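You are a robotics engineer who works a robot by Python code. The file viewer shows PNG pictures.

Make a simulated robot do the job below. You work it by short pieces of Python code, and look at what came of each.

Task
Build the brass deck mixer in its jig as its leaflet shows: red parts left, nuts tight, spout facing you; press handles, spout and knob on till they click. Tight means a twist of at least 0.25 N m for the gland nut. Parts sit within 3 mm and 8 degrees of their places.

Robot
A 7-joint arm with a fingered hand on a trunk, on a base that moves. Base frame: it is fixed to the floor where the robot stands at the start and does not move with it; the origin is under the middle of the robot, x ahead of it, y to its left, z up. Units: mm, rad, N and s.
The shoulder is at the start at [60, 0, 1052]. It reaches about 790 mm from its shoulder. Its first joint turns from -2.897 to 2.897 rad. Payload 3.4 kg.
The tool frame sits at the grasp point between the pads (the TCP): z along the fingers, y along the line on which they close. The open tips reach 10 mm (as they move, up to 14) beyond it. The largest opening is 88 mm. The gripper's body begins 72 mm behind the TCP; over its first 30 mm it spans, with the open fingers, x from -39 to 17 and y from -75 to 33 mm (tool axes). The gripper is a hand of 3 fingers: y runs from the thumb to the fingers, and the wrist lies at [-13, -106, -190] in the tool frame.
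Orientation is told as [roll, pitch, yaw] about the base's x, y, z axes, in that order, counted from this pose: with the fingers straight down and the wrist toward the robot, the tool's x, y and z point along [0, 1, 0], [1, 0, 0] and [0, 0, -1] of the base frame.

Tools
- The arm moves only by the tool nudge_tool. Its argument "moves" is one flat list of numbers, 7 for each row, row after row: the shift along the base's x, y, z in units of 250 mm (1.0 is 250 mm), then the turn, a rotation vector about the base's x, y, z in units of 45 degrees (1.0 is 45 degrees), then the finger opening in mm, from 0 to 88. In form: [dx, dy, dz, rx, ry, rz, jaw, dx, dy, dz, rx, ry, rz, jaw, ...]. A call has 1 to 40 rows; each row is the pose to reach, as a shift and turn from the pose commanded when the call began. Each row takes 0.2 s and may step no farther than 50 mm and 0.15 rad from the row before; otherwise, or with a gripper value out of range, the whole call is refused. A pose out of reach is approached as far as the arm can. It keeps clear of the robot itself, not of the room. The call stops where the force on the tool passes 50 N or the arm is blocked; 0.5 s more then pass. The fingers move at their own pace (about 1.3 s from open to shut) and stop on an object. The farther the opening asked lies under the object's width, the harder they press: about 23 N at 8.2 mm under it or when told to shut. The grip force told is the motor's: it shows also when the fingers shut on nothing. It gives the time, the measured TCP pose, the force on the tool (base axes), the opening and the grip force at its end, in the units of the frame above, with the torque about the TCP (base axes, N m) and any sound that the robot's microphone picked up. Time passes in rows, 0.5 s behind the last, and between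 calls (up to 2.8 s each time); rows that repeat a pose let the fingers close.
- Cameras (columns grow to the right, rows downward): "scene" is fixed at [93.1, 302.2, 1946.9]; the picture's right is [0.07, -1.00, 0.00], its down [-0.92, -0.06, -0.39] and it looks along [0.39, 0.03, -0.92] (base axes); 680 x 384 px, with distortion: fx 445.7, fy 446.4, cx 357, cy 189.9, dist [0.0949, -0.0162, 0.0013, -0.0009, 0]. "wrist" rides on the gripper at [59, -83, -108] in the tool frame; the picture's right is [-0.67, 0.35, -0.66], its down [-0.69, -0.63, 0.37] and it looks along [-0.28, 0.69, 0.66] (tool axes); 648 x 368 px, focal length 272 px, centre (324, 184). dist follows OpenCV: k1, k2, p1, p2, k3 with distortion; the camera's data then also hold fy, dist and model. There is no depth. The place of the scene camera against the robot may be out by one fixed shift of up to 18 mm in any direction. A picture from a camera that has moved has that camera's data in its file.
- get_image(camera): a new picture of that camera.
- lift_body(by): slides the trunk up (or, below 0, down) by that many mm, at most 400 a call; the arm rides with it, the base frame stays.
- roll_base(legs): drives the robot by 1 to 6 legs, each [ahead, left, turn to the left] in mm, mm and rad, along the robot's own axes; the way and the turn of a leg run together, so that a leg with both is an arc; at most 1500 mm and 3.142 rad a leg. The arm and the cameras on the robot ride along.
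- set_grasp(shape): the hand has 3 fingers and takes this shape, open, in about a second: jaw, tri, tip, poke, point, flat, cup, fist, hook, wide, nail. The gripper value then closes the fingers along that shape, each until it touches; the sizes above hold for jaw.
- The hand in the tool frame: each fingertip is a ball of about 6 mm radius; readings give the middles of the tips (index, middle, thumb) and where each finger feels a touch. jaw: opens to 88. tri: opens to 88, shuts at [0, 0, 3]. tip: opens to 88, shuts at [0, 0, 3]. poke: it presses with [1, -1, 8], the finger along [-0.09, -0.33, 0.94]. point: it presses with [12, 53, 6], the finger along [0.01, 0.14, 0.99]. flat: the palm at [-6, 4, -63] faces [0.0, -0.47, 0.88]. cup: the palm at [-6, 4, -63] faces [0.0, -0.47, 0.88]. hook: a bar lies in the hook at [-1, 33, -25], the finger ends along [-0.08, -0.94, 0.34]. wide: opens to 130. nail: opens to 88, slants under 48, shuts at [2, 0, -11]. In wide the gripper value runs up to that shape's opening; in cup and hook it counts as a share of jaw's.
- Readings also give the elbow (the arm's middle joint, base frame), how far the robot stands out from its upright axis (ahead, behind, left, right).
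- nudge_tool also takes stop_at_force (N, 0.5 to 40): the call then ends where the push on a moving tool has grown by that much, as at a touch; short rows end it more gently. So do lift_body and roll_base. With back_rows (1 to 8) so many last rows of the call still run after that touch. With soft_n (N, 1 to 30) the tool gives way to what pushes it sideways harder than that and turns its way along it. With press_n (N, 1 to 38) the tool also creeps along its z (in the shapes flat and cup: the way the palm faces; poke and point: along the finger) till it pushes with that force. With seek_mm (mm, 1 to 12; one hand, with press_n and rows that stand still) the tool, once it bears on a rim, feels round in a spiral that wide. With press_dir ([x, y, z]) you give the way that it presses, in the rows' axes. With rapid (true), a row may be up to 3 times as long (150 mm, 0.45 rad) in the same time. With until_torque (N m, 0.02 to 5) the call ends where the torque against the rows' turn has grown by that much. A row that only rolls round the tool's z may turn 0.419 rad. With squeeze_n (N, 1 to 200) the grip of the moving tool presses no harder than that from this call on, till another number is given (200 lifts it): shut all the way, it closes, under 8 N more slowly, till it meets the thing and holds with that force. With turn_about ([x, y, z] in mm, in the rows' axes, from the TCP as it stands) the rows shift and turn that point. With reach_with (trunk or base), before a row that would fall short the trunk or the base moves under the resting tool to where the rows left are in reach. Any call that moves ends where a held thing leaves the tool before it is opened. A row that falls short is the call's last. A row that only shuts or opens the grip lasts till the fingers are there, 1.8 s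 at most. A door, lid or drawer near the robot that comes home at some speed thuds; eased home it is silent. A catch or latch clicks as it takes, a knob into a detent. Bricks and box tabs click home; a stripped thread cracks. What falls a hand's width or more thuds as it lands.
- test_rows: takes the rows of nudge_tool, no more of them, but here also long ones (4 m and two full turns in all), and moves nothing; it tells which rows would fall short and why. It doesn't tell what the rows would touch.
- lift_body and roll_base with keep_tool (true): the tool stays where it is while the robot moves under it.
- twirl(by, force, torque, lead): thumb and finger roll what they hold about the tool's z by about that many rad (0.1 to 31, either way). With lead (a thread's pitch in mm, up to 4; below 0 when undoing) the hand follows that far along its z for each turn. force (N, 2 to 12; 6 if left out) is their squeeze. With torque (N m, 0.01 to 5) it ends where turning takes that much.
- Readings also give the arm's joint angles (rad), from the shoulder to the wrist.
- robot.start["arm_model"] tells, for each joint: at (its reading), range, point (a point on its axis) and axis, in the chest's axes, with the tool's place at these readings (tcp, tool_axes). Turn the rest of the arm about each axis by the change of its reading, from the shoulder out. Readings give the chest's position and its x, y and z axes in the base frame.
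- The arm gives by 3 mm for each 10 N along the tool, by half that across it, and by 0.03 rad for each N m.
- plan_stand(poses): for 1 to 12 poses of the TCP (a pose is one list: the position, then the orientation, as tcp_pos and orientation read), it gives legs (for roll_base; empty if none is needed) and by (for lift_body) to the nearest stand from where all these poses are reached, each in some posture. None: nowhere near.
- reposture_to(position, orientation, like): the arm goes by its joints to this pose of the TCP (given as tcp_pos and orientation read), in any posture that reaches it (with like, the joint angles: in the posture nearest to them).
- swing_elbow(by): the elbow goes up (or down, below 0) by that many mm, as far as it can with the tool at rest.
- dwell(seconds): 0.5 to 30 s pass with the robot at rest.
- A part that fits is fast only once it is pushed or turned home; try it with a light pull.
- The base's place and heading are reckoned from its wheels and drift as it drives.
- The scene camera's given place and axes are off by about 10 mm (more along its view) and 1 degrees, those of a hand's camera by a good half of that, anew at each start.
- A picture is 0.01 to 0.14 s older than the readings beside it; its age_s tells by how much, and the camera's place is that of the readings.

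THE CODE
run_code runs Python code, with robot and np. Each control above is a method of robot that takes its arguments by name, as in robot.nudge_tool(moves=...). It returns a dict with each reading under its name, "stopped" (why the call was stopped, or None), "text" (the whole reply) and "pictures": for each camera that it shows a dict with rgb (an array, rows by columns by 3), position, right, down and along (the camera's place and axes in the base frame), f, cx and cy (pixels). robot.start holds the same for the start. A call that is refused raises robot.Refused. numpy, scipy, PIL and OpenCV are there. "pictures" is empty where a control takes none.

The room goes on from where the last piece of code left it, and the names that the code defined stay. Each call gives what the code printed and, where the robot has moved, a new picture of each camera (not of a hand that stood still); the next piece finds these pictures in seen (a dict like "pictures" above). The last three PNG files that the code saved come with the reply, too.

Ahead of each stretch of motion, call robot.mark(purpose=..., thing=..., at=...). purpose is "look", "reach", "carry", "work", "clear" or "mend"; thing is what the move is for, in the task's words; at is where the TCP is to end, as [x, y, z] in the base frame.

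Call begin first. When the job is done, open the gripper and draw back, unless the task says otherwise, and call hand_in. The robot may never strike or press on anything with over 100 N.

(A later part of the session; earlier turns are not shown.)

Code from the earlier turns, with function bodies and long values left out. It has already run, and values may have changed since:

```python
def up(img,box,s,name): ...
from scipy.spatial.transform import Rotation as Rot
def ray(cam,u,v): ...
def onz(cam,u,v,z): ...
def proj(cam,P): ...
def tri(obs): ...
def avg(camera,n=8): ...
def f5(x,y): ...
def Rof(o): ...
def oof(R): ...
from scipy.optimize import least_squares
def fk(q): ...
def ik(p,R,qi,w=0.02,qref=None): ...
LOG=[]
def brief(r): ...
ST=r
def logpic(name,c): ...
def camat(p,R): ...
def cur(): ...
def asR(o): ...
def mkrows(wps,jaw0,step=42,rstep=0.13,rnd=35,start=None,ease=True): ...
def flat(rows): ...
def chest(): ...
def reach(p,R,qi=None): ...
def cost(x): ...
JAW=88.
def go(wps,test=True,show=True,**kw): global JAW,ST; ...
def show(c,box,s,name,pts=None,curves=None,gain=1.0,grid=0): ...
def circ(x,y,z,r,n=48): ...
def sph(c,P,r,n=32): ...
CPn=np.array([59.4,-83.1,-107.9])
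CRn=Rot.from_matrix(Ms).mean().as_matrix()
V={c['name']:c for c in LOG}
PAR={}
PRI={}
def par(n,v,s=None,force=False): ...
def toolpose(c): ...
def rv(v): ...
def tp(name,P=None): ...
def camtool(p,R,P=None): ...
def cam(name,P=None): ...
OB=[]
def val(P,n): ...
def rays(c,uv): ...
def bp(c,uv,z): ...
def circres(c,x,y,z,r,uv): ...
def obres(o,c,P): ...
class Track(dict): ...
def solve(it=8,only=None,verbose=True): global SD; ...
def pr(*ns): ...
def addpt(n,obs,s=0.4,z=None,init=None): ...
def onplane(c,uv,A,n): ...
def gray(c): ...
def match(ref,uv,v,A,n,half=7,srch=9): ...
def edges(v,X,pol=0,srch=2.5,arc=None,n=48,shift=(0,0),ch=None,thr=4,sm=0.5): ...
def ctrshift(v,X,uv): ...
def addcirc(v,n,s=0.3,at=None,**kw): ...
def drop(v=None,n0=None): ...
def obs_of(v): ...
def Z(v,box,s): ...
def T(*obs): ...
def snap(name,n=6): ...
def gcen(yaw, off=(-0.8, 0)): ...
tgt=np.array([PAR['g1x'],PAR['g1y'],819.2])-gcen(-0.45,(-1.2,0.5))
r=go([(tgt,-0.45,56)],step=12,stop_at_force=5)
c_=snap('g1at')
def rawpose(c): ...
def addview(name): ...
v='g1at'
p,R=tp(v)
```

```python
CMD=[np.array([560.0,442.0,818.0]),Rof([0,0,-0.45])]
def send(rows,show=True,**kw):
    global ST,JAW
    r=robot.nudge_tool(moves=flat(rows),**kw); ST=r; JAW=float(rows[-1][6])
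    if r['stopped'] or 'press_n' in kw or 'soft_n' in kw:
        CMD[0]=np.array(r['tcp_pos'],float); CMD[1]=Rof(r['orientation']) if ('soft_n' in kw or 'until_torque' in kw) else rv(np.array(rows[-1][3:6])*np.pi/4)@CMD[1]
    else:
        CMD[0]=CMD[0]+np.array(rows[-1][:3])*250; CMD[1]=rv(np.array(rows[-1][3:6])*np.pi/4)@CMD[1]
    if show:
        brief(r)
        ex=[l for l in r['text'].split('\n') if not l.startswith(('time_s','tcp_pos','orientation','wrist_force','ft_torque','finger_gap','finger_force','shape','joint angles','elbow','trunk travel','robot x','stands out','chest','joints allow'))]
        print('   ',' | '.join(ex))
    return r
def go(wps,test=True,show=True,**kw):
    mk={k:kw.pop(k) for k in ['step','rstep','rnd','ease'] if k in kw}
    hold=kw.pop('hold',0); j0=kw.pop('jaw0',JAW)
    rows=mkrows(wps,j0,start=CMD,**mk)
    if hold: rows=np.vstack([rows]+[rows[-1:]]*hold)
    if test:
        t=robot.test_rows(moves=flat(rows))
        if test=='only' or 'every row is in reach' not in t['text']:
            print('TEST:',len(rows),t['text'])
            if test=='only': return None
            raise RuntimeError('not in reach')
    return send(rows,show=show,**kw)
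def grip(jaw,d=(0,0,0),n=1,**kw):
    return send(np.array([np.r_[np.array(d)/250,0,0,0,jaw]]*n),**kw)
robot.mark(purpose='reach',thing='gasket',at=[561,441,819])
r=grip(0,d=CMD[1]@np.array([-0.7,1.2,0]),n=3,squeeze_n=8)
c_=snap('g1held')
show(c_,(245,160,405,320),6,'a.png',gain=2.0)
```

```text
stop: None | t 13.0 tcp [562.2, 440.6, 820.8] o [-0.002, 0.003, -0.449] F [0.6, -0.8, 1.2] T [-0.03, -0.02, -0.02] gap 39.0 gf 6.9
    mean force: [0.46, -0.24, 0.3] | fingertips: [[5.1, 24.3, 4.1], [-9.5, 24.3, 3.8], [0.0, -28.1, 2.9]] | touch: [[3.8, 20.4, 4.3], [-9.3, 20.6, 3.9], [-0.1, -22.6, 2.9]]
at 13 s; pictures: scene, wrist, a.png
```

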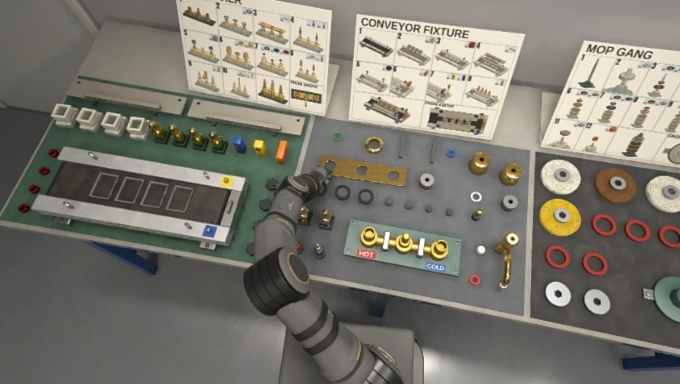

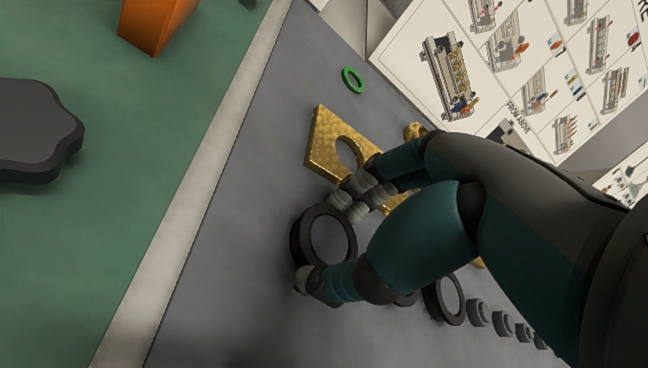

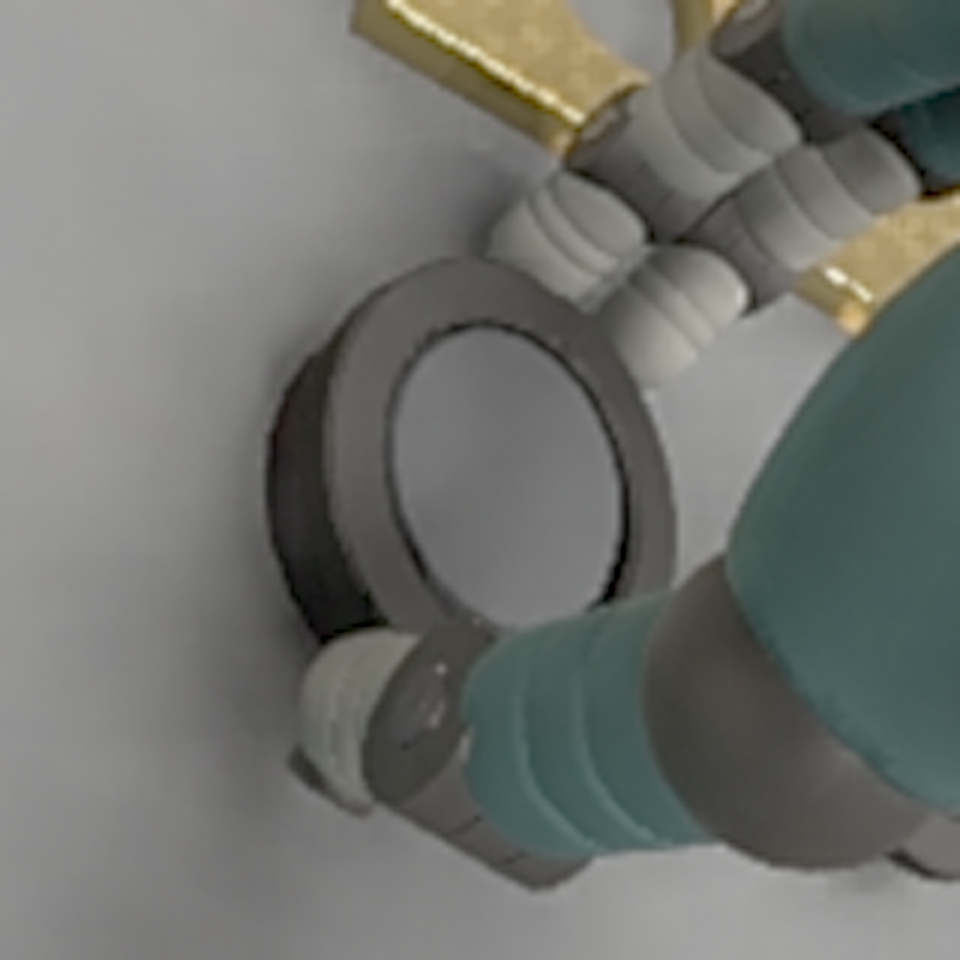

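```python
robot.mark(purpose='carry',thing='gasket',at=[424,292,858])
p=CMD[0].copy(); yw=-0.7
t=np.array([423.6,292.4,908])-gcen(yw,(-2.8,-0.5))
r=go([(p+[0,0,12],-0.45,0)],step=12,show=False) if False else None
r=go([(p+[0,0,55],-0.45,0),([525,375,925],-0.55,0),(t,yw,0)],rnd=25); print(t,r['joint angles'])
c_=snap('pL1')
show(c_,(200,130,480,368),4,'a.png',curves=[proj(c_,circ(PAR['pLx'],PAR['pLy'],PAR['topz'],14))],gain=1.5,grid=20)
```

```text
stop: None | t 15.3 tcp [426.5, 293.4, 909.5] o [0.008, 0.005, -0.7] F [0.2, 1.0, 0.2] T [0.0, 0.0, 0.01] gap 38.0 gf 8.5
    fingertips: [[4.5, 24.2, 3.6], [-7.8, 24.3, 3.3], [0.7, -26.8, 2.4]] | touch: [[3.9, 20.0, 2.9], [-8.0, 19.7, 3.5], [-0.3, -22.4, 1.8]]
[425.79 294.22 908.  ] [-1.429, -0.04, -1.138, 2.443, -1.11, 0.63, 1.892]
at 15 s; pictures: scene, wrist, a.png
```

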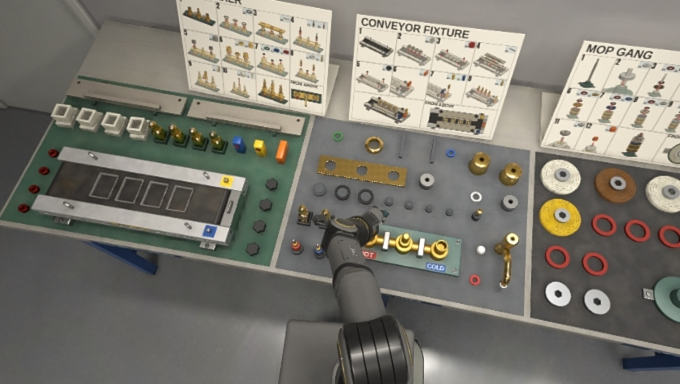

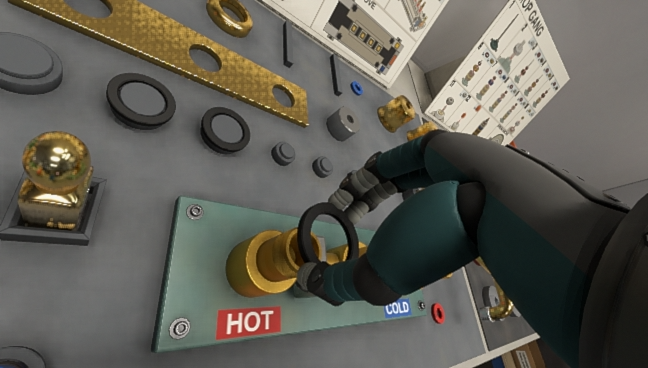

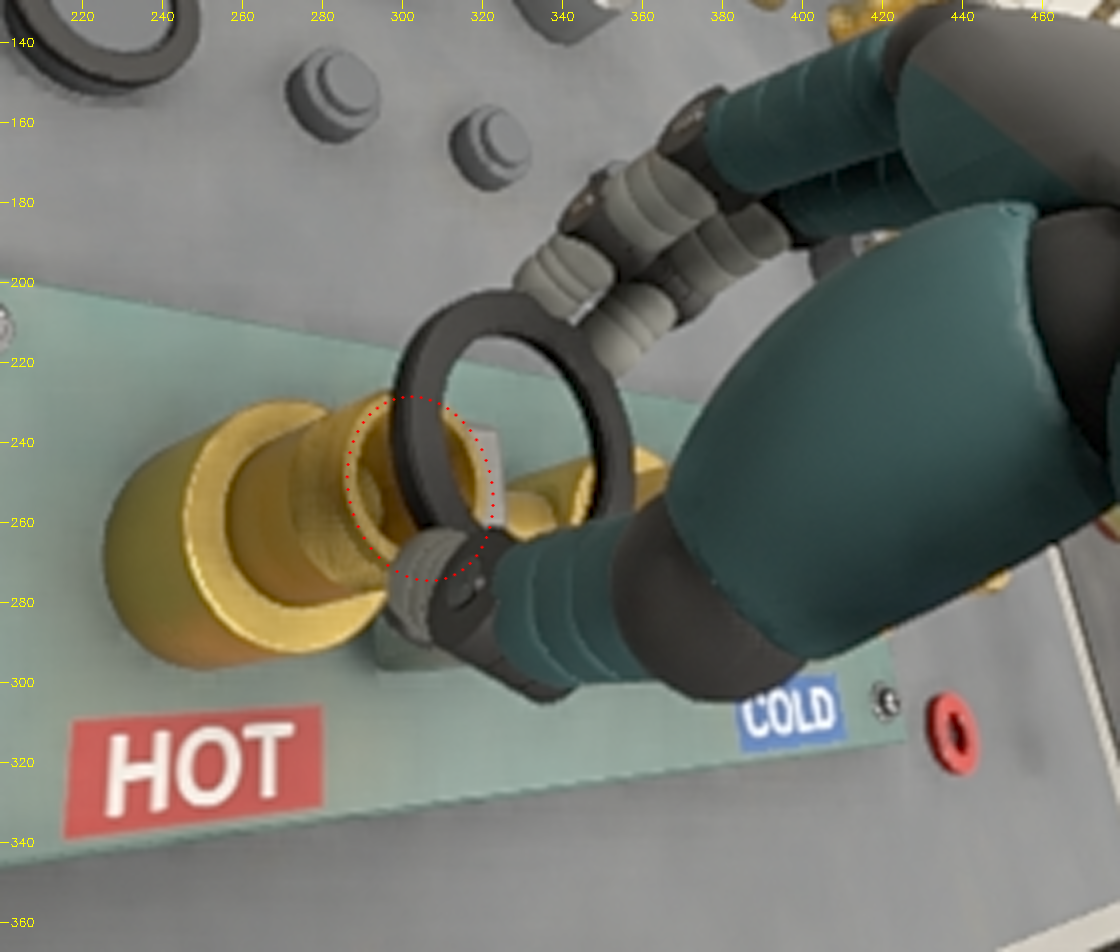

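```python
v='pL1'
show(cam(v),(140,185,330,360),6,'a.png',gain=1.3,grid=20)
show(cam(v),(90,0,430,185),4,'b.png',gain=1.4,grid=20)
```

```text
at 15 s; pictures: a.png, b.png
```

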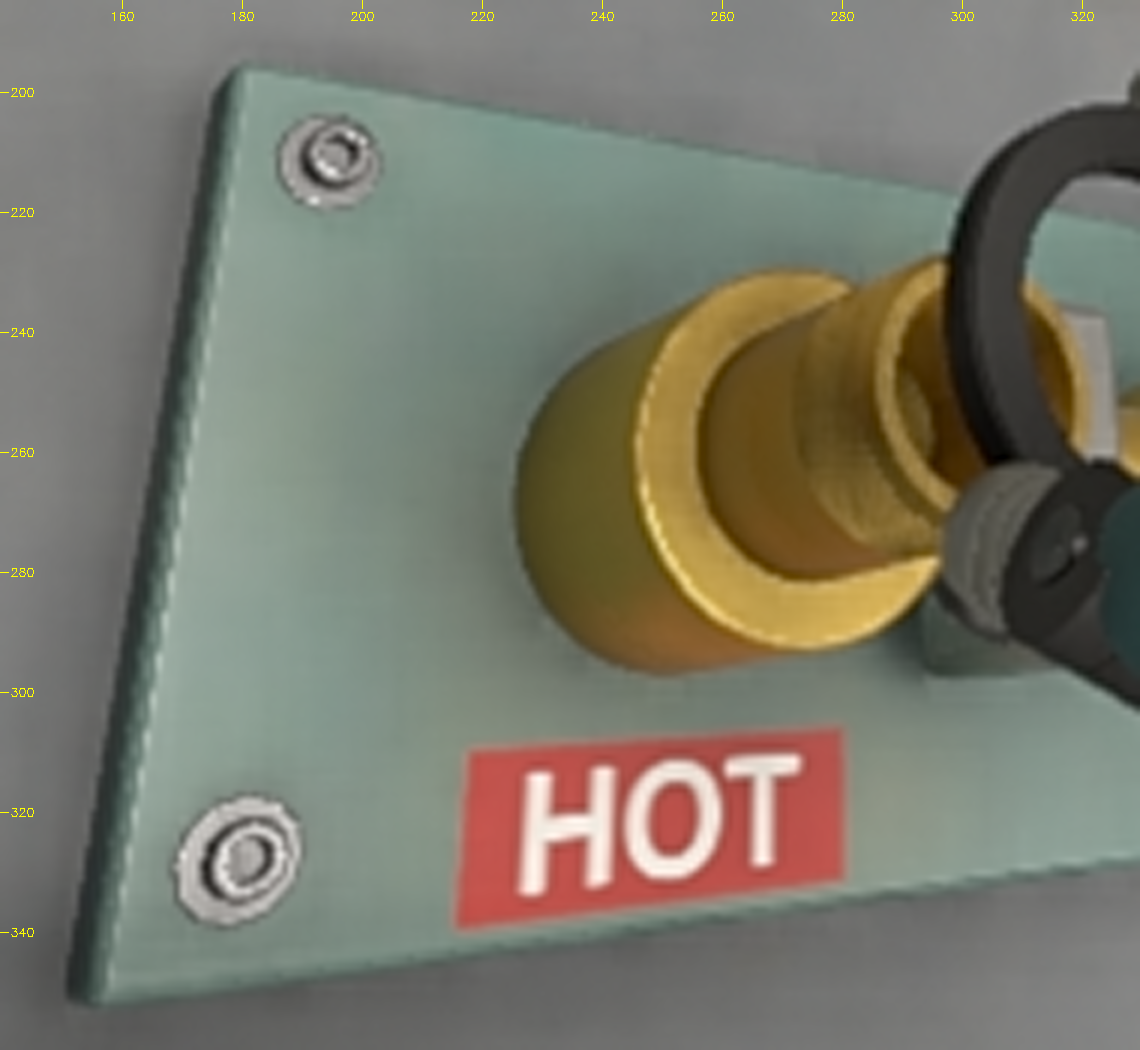

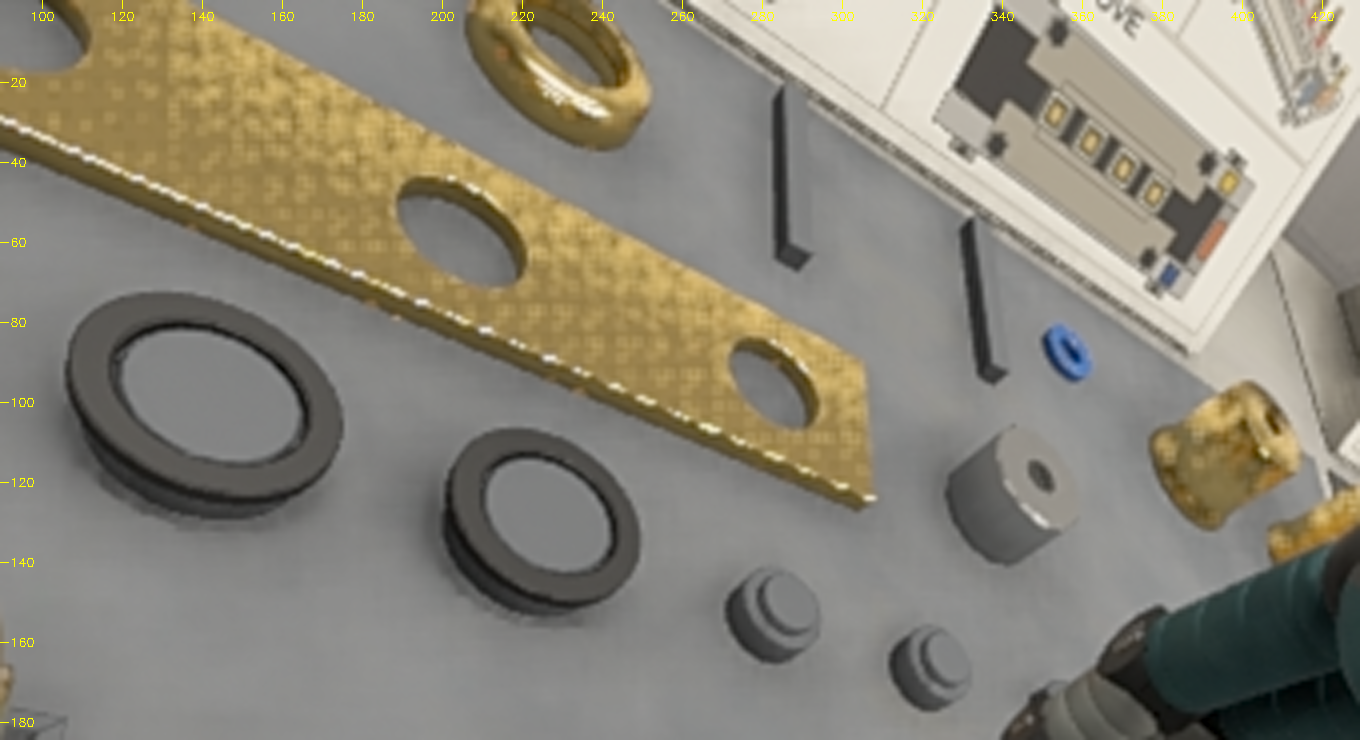

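```python
a=Z(v,(140,185),6);b=Z(v,(90,0),4)
addpt('hot',[a(657,826)],z='jigz',s=0.6); addpt('scBL',[a(331,160)],z='scz',s=0.8); addpt('scFL',[a(240,860)],z='scz',s=0.8)
addpt('cold',[Z(v,(200,130),4)(790,712)],z='jigz',s=0.6)
addpt('hM',[b(462,231)],z='plz',s=0.7);addpt('hR',[b(774,381)],z='plz',s=0.6);addpt('cBR',[b(866,362)],z='plz',s=0.7)
e2=addcirc(v,('g2x','g2y','gz','bossr'),at=b(211,394)[1:],pol=-1,srch=2.5)
e3=addcirc(v,('g3x','g3y','gz','bossr'),at=b(548,514)[1:],pol=-1,srch=2.5)
solve()
par('shz',853);par('shr',22);par('postr',14.5);par('topr',14);par('borer',11)
def man(v,n,pts,s=0.4): OB.append(dict(k='circ',v=v,n=n,uv=np.array([q[1:] for q in pts]),s=s))
man(v,('pLx','pLy','shz','shr'),[a(636,450),a(655,370),a(700,305),a(790,268),a(660,548),a(720,620),a(810,650),a(890,625)])
man(v,('pLx','pLy','shz','postr'),[a(697,440),a(712,385),a(745,345),a(710,505),a(755,565),a(810,582)])
man(v,('pLx','pLy','jigz','shr'),[a(514,505),a(530,425),a(570,370),a(535,590),a(590,650),a(650,672)])
man(v,('pLx','pLy','topz','topr'),[a(875,380),a(885,310),a(915,270),a(893,450),a(925,495),a(1090,410),a(1075,340),a(1045,300)])
solve()
pr('hex','hey','hez','hrx','hry','hrz','hf');pr('pLx','pLy','jigz','shz','topz','shr','postr','topr','gz','plz')
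c_=cam(v);X=lambda n:[val(PAR,k) for k in n]
show(c_,(215,190,375,310),8,'a.png',gain=1.3,curves=[proj(c_,circ(*X(n),n=90)) for n in [('pLx','pLy','shz','shr'),('pLx','pLy','shz','postr'),('pLx','pLy','jigz','shr'),('pLx','pLy','topz','topr')]])
```

```text
chi 55.2 n 112
chi 66.0 n 116
hex=5.444±0.88  hey=-5.636±1  hez=-0.4902±1.3  hrx=0.003219±0.0018  hry=0.0005176±0.0014  hrz=-0.01076±0.0018  hf=-0.0002532±0.0028
pLx=424.2±0.9  pLy=292.1±1.2  jigz=815.5±1.7  shz=848.6±1.6  topz=883.2±1.5  shr=21.84±0.18  postr=14.7±0.19  topr=13.86±0.15  gz=817.0±1.4  plz=811.6±1.5
at 15 s; pictures: a.png
```

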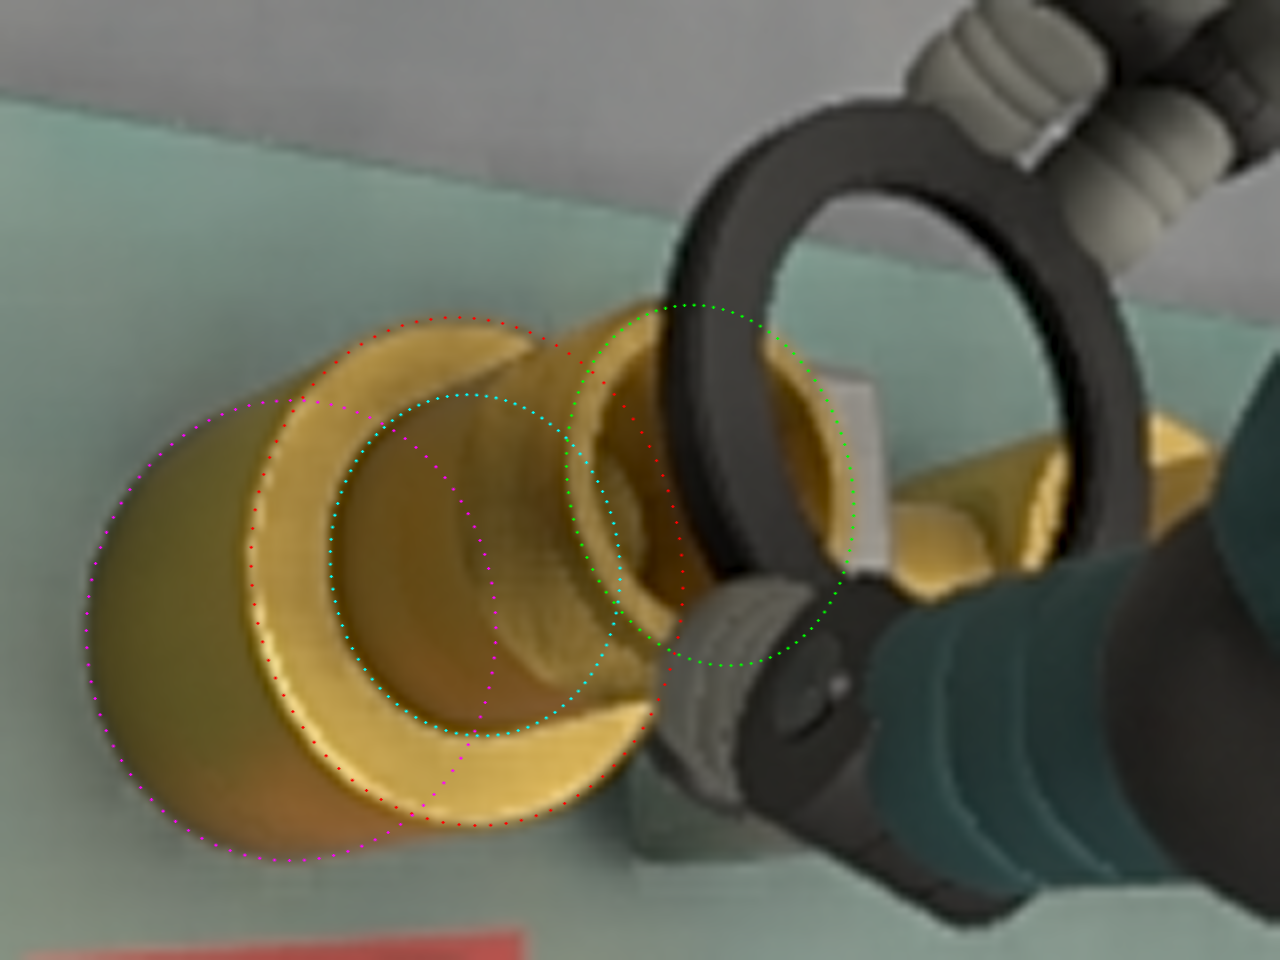

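```python
def toolcam(v):
    c=camtool(np.zeros(3),np.eye(3)); c['fl']=V[v]['fl']; c['rgb']=V[v]['rgb']; return c
def tcam(c,x,y,z,a,b):
    """camera in the frame of a part at tool (x,y,z) tilted by a,b"""
    M=rv([a,b,0]).T; d=dict(c); d['position']=M@(c['position']-[x,y,z])
    for k in('right','down','along'): d[k]=M@c[k]
    return d
def heldfit(v,sets,x0,pri,extra={}):
    """sets: (dz,r,uv) with dz along tool z from the part's origin; dz/r may be names in extra"""
    c=toolcam(v); en=list(extra)
    def f(x):
        E=dict(zip(en,x[5:])); g=lambda n:E[n] if isinstance(n,str) else n
        d=tcam(c,*x[:5]); res=[circres(d,0,0,g(dz),g(r),np.array(uv))/(0.3*np.sqrt(max(1,len(uv)/6))) for dz,r,uv in sets]
        return np.concatenate(res+[(x[:5]-x0)/np.array(pri),[(E[n]-extra[n][0])/extra[n][1] for n in en]])
    s=least_squares(f,np.r_[x0,[extra[n][0] for n in en]],loss='soft_l1',f_scale=1.5); sd=np.sqrt(np.diag(np.linalg.inv(s.jac.T@s.jac)))
    print('held',s.x[:3],'tilt',s.x[3:5]*1000,dict(zip(en,s.x[5:].round(2))),'sd',sd[:3],sd[3:5]*1000,'chi',round(2*s.cost,1))
    E=dict(zip(en,s.x[5:])); g=lambda n:E[n] if isinstance(n,str) else n
    return s.x,[proj(tcam(c,*s.x[:5]),circ(0,0,g(dz),g(r),n=72)) for dz,r,uv in sets]
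a=Z(v,(215,190),8); U=lambda L,a:[a(*q)[1:] for q in L]
sets=[(0,21.9,U([(880,98),(950,113),(1030,170),(1095,255),(1130,345),(1147,450),(1148,520)],a)),
(0,'ri',U([(800,228),(770,300),(762,345),(775,440),(810,520),(840,560)],a)),
('th','ri',U([(920,203),(990,258),(1040,335),(1065,420),(1065,510)],a)),
('th',21.9,U([(662,330),(680,245),(725,175),(668,450),(700,540)],a))]
h,cv_=heldfit(v,sets,[-2,-1,1,0,0],[3,3,3,.1,.1],dict(ri=(15.5,1),th=(4,1)))
show(c_,(275,190,375,290),10,'a.png',gain=1.8,curves=cv_)
p,R=tp(v); print(p,CMD[0],oof(R)); print('ring world',p+R@h[:3],'post',PAR['pLx'],PAR['pLy'])
```

```text
held [-2.54  0.38  1.77] tilt [-5.73  9.28] {'ri': np.float64(15.92), 'th': np.float64(3.31)} sd [0.6  0.93 1.05] [11.46 10.18] chi 15.7
[426.36 293.19 909.96] [425.79 294.22 908.  ] [ 0.01  0.   -0.7 ]
ring world [425.01 291.02 908.18] post 424.24862053677504 292.14649782009747
at 15 s; pictures: a.png
```

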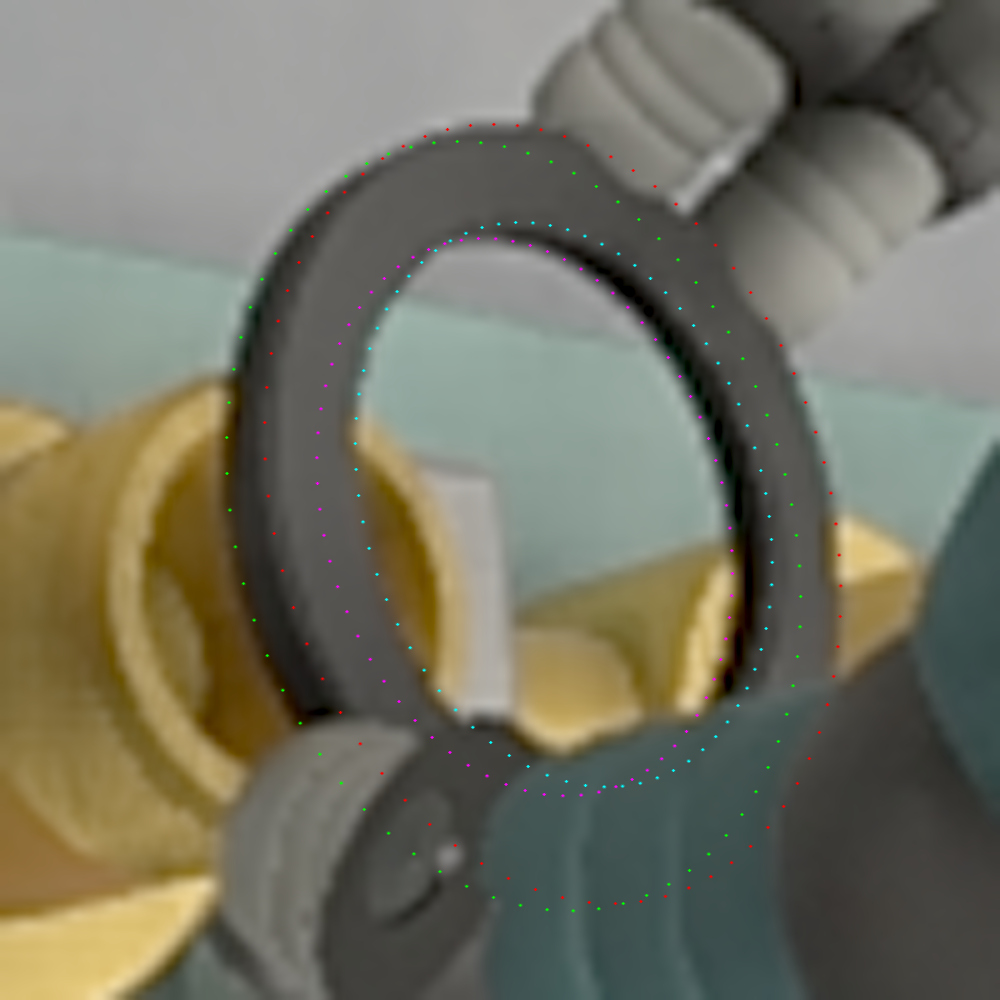

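```python
t=CMD[0]+[-0.5,0.3,0]
r=go([(np.r_[t[:2],852.5],yw,0)],step=10,stop_at_force=3.5)
c_=snap('pL2')
show(c_,(240,170,400,330),6,'a.png',gain=1.6,curves=[proj(c_,circ(*X(n),n=90)) for n in [('pLx','pLy','shz','shr'),('pLx','pLy','topz','topr')]])
```

```text
stop: None | t 18.2 tcp [426.5, 293.1, 853.4] o [0.004, 0.005, -0.701] F [0.3, 0.0, 1.2] T [0.02, 0.0, -0.02] gap 38.0 gf 7.6
    fingertips: [[4.5, 24.2, 3.6], [-7.8, 24.3, 3.3], [0.7, -26.8, 2.4]] | touch: [[4.3, 19.8, 3.0], [-8.0, 19.9, 3.1], [-0.2, -23.5, 2.0]]
at 18 s; pictures: scene, wrist, a.png
```

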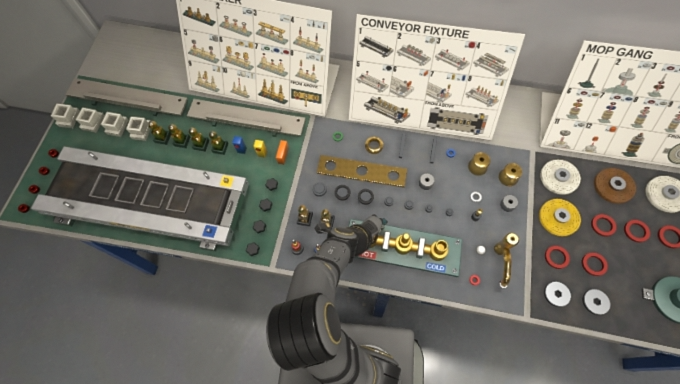

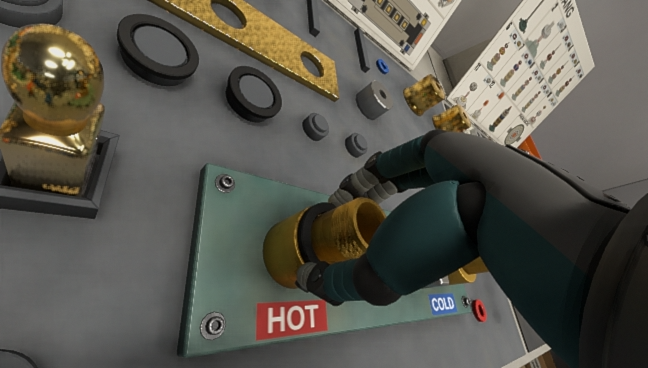

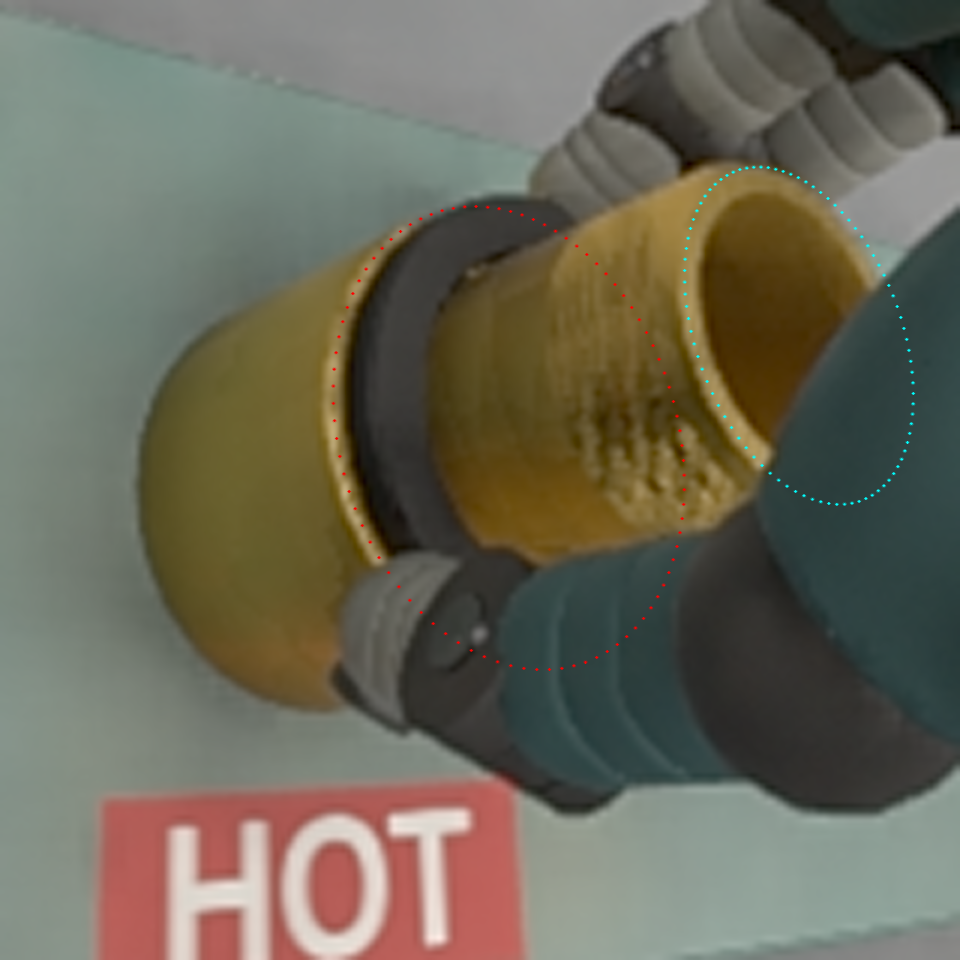

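```python
robot.mark(purpose='clear',thing='gasket',at=[425,294,905])
r=grip(58,show=False)
robot.mark(purpose='reach',thing='gasket',at=[554,374,819])
p=CMD[0].copy(); yw=0.45
t=np.array([PAR['g2x'],PAR['g2y'],842])-gcen(yw,(-2,0))
r=go([(np.r_[p[:2],920],-0.7,58),(np.r_[t[:2]+[-15,-10],915],0.3,57),(t,yw,56)],rnd=22)
c_=snap('g2near')
v='g2near'
e1=addcirc(v,('g2x','g2y','gz','bossr'),pol=-1,srch=3,arc=(150,60))
show(c_,(130,130,450,368),4,'a.png',curves=[proj(c_,circ(PAR[g+'x'],PAR[g+'y'],PAR['gz'],PAR['bossr'])) for g in ['g1','g2','g3']]+[e1],gain=1.4,grid=20)
```

```text
stop: None | t 22.9 tcp [554.4, 374.9, 844.0] o [0.001, 0.005, 0.448] F [-0.7, 0.1, -0.1] T [0.0, 0.01, 0.02] gap 56.2 gf 0.1
    fingertips: [[5.1, 33.7, 3.3], [-9.5, 33.6, 3.2], [-0.5, -35.6, 3.4]]
at 23 s; pictures: scene, wrist, a.png
```

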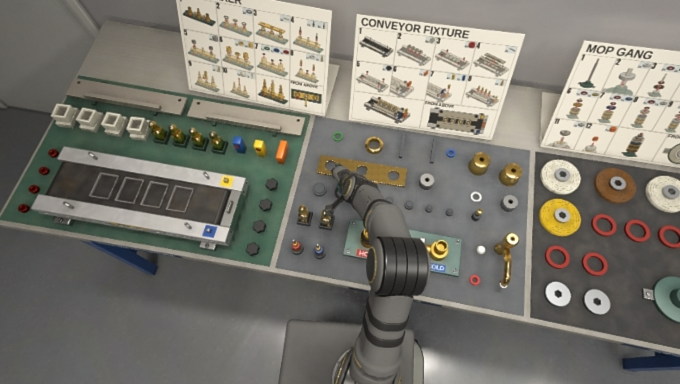

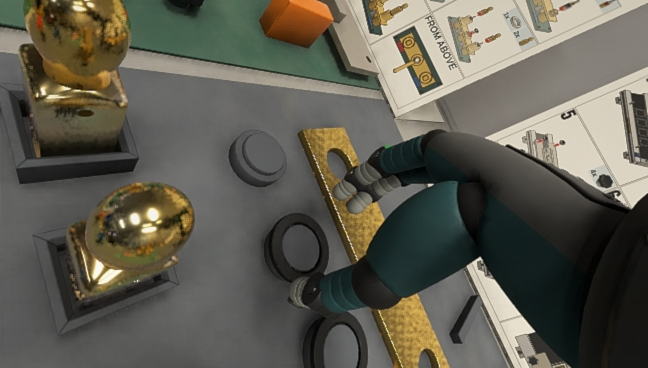

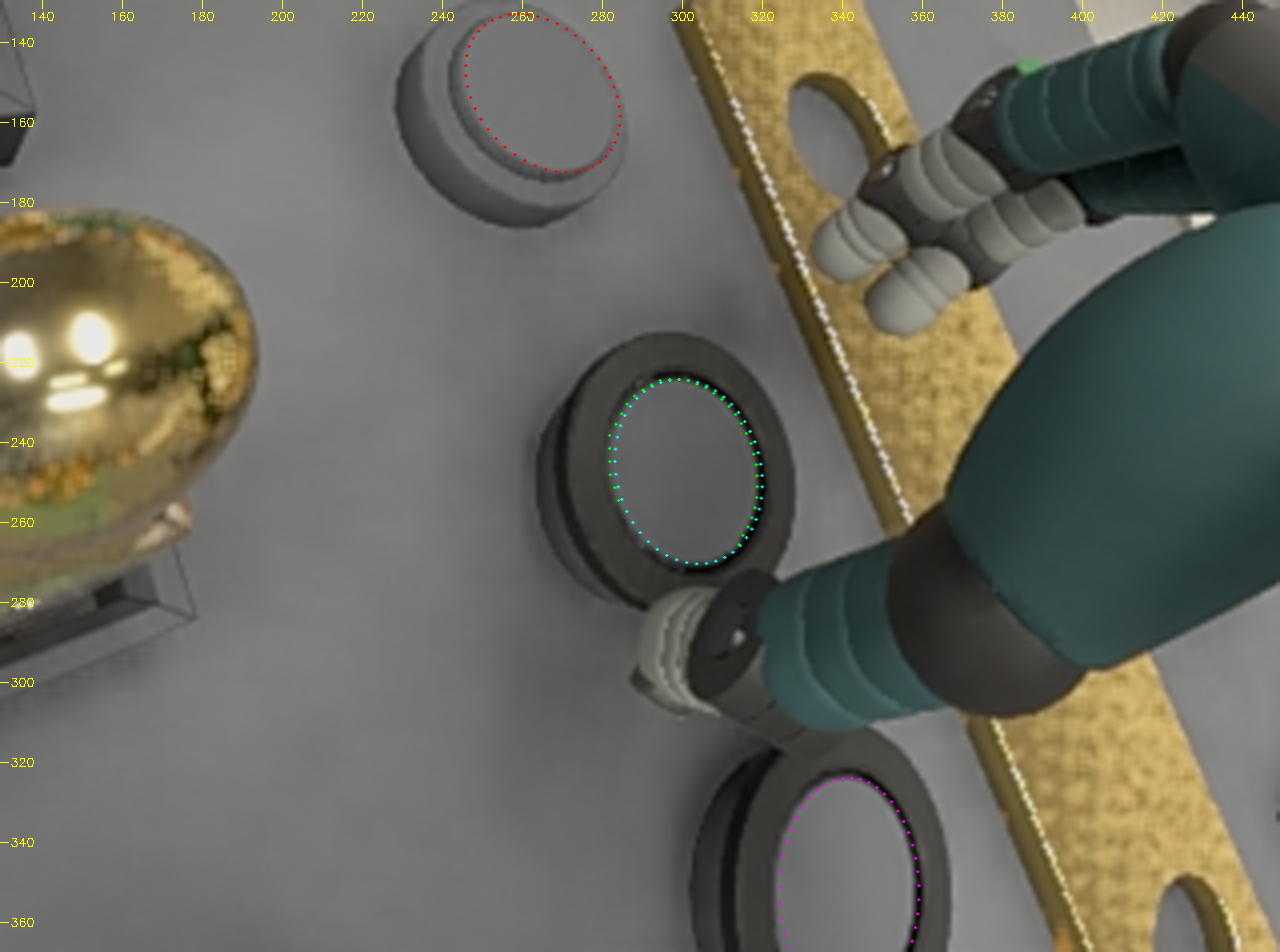

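```python
e3=addcirc(v,('g3x','g3y','gz','bossr'),pol=-1,srch=2.5)
a=Z('S',(338,212),10);b=Z('stand',(290,170),5)
addpt('pM',[a(684,243),b(712,610)],z='topMz',s=0.6);addpt('pR',[a(1040,336),b(775,757)],z='topz',s=0.5)
OB.append(dict(k='fn',v=None,f=lambda P,c:np.array([P['pLx']+P['pRx']-2*P['pMx'],P['pLy']+P['pRy']-2*P['pMy']])/0.1))
solve(); pr('hex','hey','hez','pLx','pLy','pMx','pMy','pRx','pRy','topMz','topz','g2x','g2y','g3x','g3y','gtop')
def rel(v,target):
    """commanded position that brings the TCP from where view v saw it to target"""
    return CMD[0]+(np.array(target)-tp(v)[0])
print(tp(v)[0],CMD[0])
t=rel(v,np.array([PAR['g2x'],PAR['g2y'],819.0])-gcen(yw,(-2,0)))
r=go([(t,yw,56)],step=12)
r=grip(0,squeeze_n=8)
```

```text
chi 73.2 n 123
hex=5.322±0.71  hey=-5.738±0.82  hez=-0.5269±1.2  pLx=424.0±0.8  pLy=292.1±0.9  pMx=413.9±1.0  pMy=202.9±1.1  pRx=403.8±1.4  pRy=113.7±1.6  topMz=904.2±1.9  topz=883.0±1.4  g2x=553.6±0.7  g2y=373.9±0.7  g3x=546.5±0.7  g3y=309.3±0.8  gtop=817.7±1.2
[554.08 374.4  844.19] [553.04 375.77 842.  ]
stop: None | t 24.1 tcp [552.9, 375.3, 819.7] o [-0.001, 0.007, 0.447] F [-0.3, 0.4, 0.5] T [-0.01, 0.04, -0.02] gap 56.2 gf 0.1
    fingertips: [[5.1, 33.7, 3.3], [-9.5, 33.6, 3.2], [-0.5, -35.6, 3.4]]
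stop: None | t 25.7 tcp [552.7, 375.5, 817.8] o [-0.001, 0.007, 0.447] F [-0.4, -0.1, 0.6] T [0.02, 0.0, 0.01] gap 37.9 gf 8.3
    mean force: [0.32, 0.17, 0.06] | fingertips: [[4.7, 24.0, 3.1], [-9.4, 25.2, 2.6], [0.6, -26.0, 1.9]] | touch: [[4.6, 19.6, 2.8], [-8.0, 21.0, 2.9], [0.3, -21.5, 2.0]]
at 26 s; pictures: scene, wrist
```

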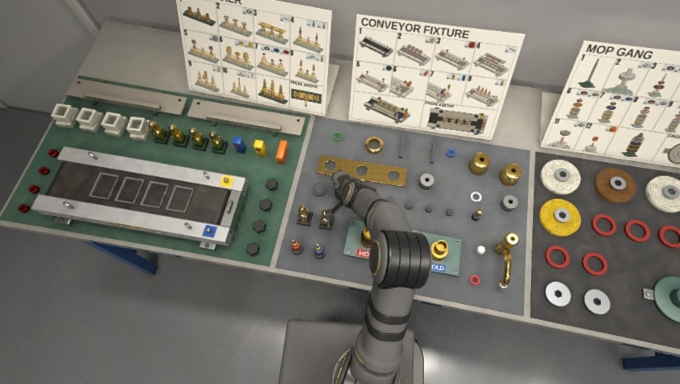

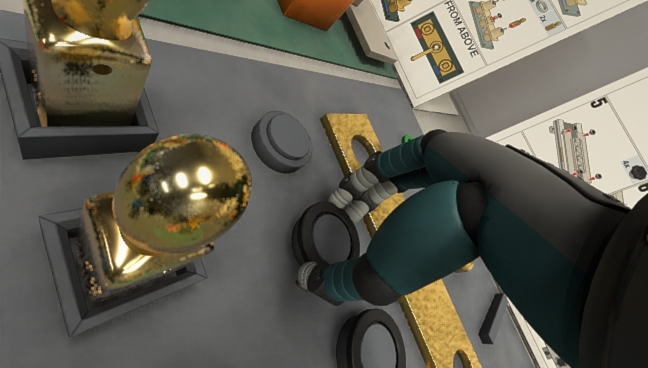

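```python
robot.mark(purpose='carry',thing='gasket',at=[414,203,853])
p=CMD[0].copy()
t=np.array([PAR['pMx'],PAR['pMy'],921])-gcen(yw,(-2,0))
r=go([(p+[0,0,60],yw,0),([505,300,935],yw,0),(t+[0,0,8],yw,0),(t,yw,0)],rnd=30); print(t,r['joint angles'])
v='pM1'; c_=snap(v)
par('mr',7.5);par('mstepz',868);par('mstepr',14.7)
show(c_,(150,130,420,368),5,'a.png',curves=[proj(c_,circ(*X(n),n=70)) for n in [('pMx','pMy','shz','shr'),('pMx','pMy','topMz','mr'),('pMx','pMy','mstepz','mstepr'),('pLx','pLy','topz','topr')]],gain=1.5,grid=20)
```

```text
stop: None | t 28.1 tcp [413.9, 203.6, 922.5] o [0.0, 0.003, 0.449] F [0.4, -0.5, -0.1] T [-0.01, -0.01, 0.02] gap 37.3 gf 8.2
    fingertips: [[4.6, 21.9, 3.1], [-8.8, 24.0, 3.3], [-0.1, -27.0, 3.3]] | touch: [[4.3, 19.8, 2.6], [-7.9, 19.7, 3.0], [-0.6, -22.7, 3.0]]
[413.01 204.66 921.  ] [1.361, -0.026, 0.855, 2.388, 1.028, 0.63, -1.766]
at 28 s; pictures: scene, wrist, a.png
```

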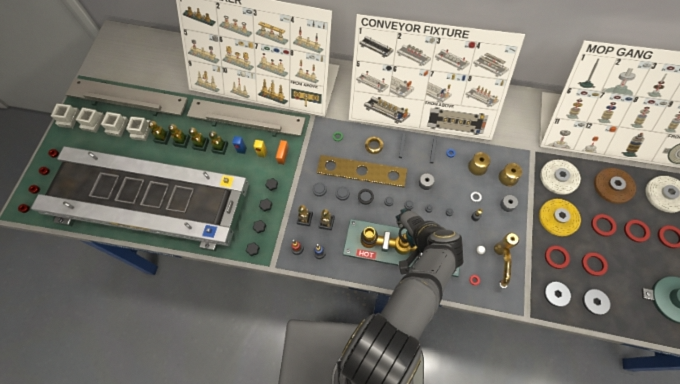

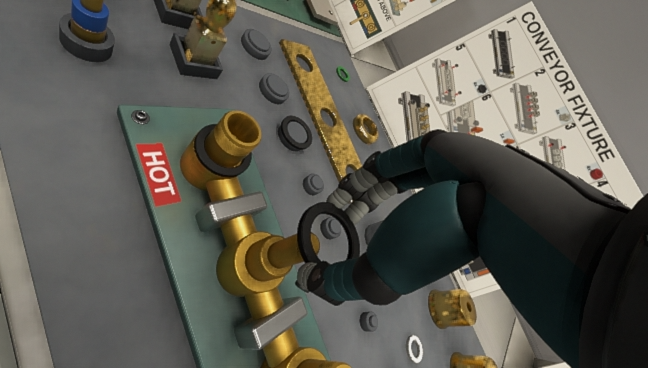

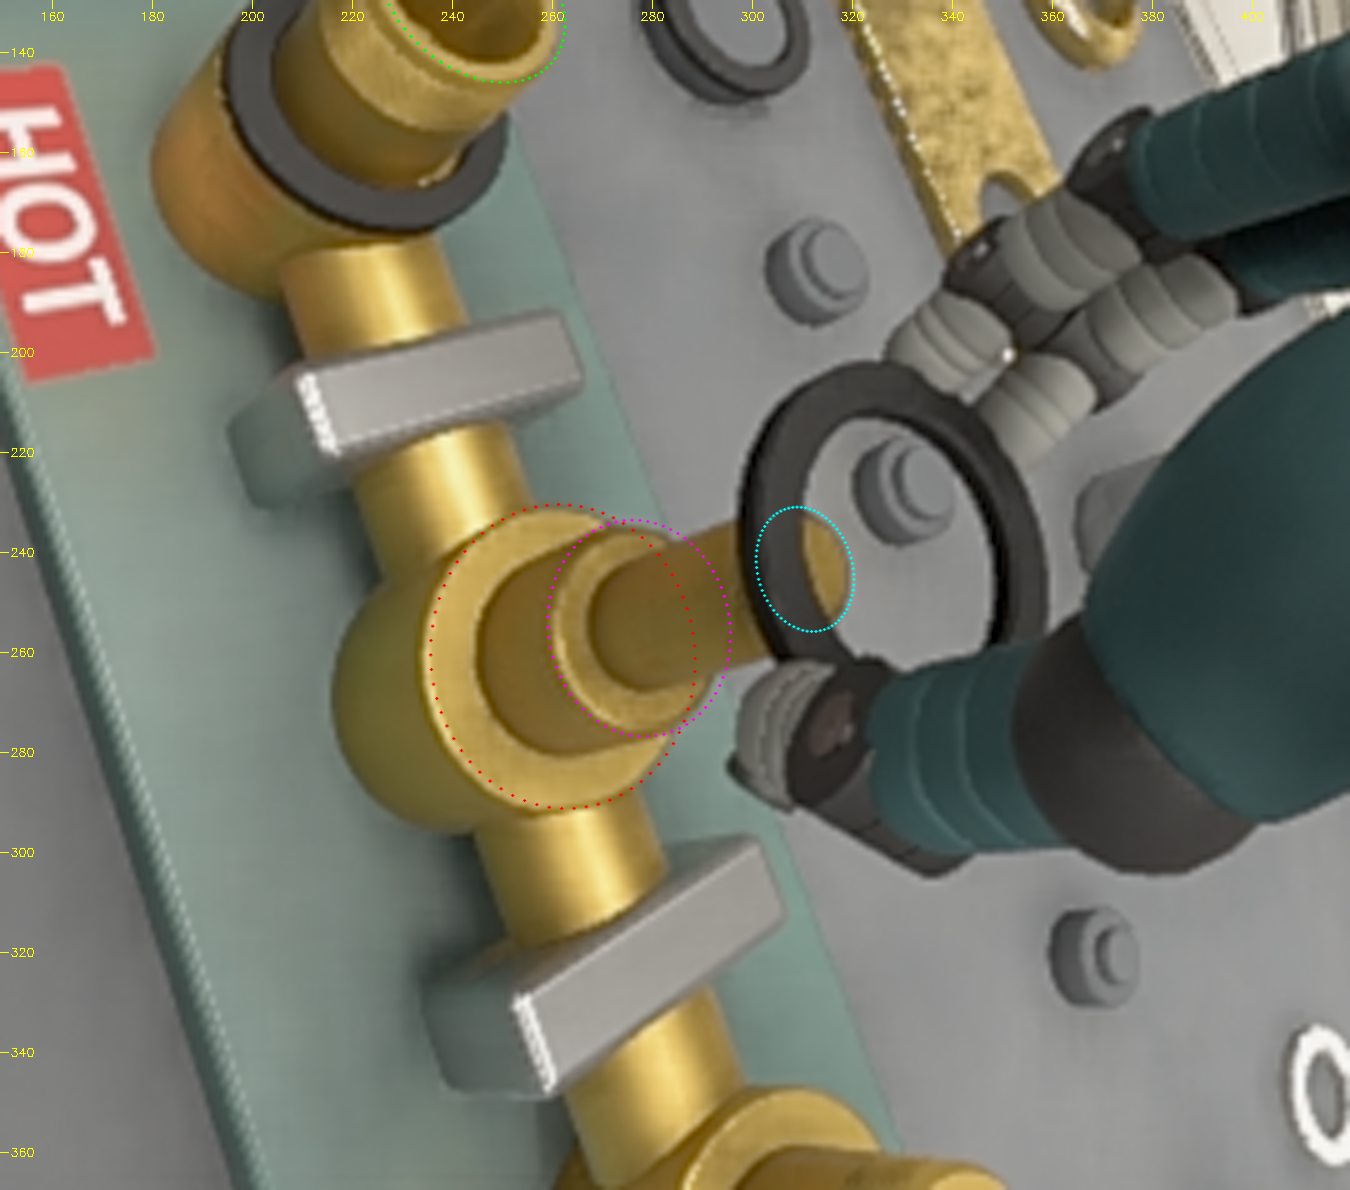

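```python
a=Z(v,(150,130),5)
man(v,('pMx','pMy','shz','shr'),[a(421,650),a(440,575),a(490,520),a(560,503),a(440,740),a(490,795),a(560,812),a(640,785)])
man(v,('pMx','pMy','shz','postr'),[a(477,650),a(492,595),a(492,712),a(530,748),a(570,757)])
man(v,('pMx','pMy','jigz','shr'),[a(332,710),a(345,640),a(355,780),a(400,820)])
man(v,('pMx','pMy','mstepz','mstepr'),[a(553,630),a(570,565),a(610,530),a(575,700),a(640,733),a(690,705)],s=0.6)
man(v,('pMx','pMy','mstepz','mr'),[a(590,625),a(605,580),a(610,672),a(650,692)],s=0.6)
man(v,('pMx','pMy','topMz','mr'),[a(848,575),a(835,535),a(846,605)],s=0.6)
man(v,('pRx','pRy','shz','shr'),[a(688,1180),a(720,1120),a(790,1088),a(850,1110)],s=0.5)
eL=addcirc(v,('pLx','pLy','topz','borer'),pol=1,srch=3)
eL2=addcirc(v,('pLx','pLy','topz','topr'),pol=-1,srch=2.5,arc=(250,20),ch=(1,0,-1))
e3=addcirc(v,('g3x','g3y','gz','bossr'),pol=-1,srch=2.5)
show(cam(v),(110,90,330,220),6,'b.png',curves=[eL,eL2,e3],gain=1.4,grid=20)
solve(); pr('hex','hey','hez','pLx','pLy','pMx','pMy','pRx','pRy','topMz','topz','shz','mstepz','mstepr','mr','borer','topr','postr')
a=Z(v,(150,130),5)
sets=[(0,21.9,U([(875,360),(1030,490),(1048,570),(1046,625)],a)),(0,15.9,U([(835,432),(808,480),(803,540),(820,600),(850,650)],a)),(3.3,15.9,U([(890,420),(945,455),(980,520),(995,590)],a)),(3.3,21.9,U([(737,510),(750,440),(785,390),(745,590)],a))]
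h,cv_=heldfit(v,sets,[-2,-1,1,0,0],[1.5,1.5,1,.1,.1])
p,R=tp(v); print(p,CMD[0],oof(R)); print('ring world',p+R@h[:3],'post',PAR['pMx'],PAR['pMy'])
```

```text
chi 107.2 n 133
hex=5.079±0.64  hey=-5.717±0.73  hez=-0.4001±1.1  pLx=423.4±0.6  pLy=292.0±0.6  pMx=413.5±0.7  pMy=202.5±0.7  pRx=403.5±0.8  pRy=113.0±0.8  topMz=903.7±1.2  topz=883.3±1.1  shz=848.7±1.2  mstepz=869.0±1.3  mstepr=13.64±0.22  mr=8.162±0.28  borer=11.58±0.11  topr=13.8±0.11  postr=14.53±0.13
held [-2.26 -0.71  0.29] tilt [-3.98 -1.57] {} sd [0.38 0.62 0.73] [9.98 9.24] chi 16.5
[414.15 203.17 922.93] [413.01 204.66 921.  ] [0.   0.   0.45]
ring world [414.49 200.83 922.65] post 413.4583110103255 202.4621103015916
at 28 s; pictures: b.png
```

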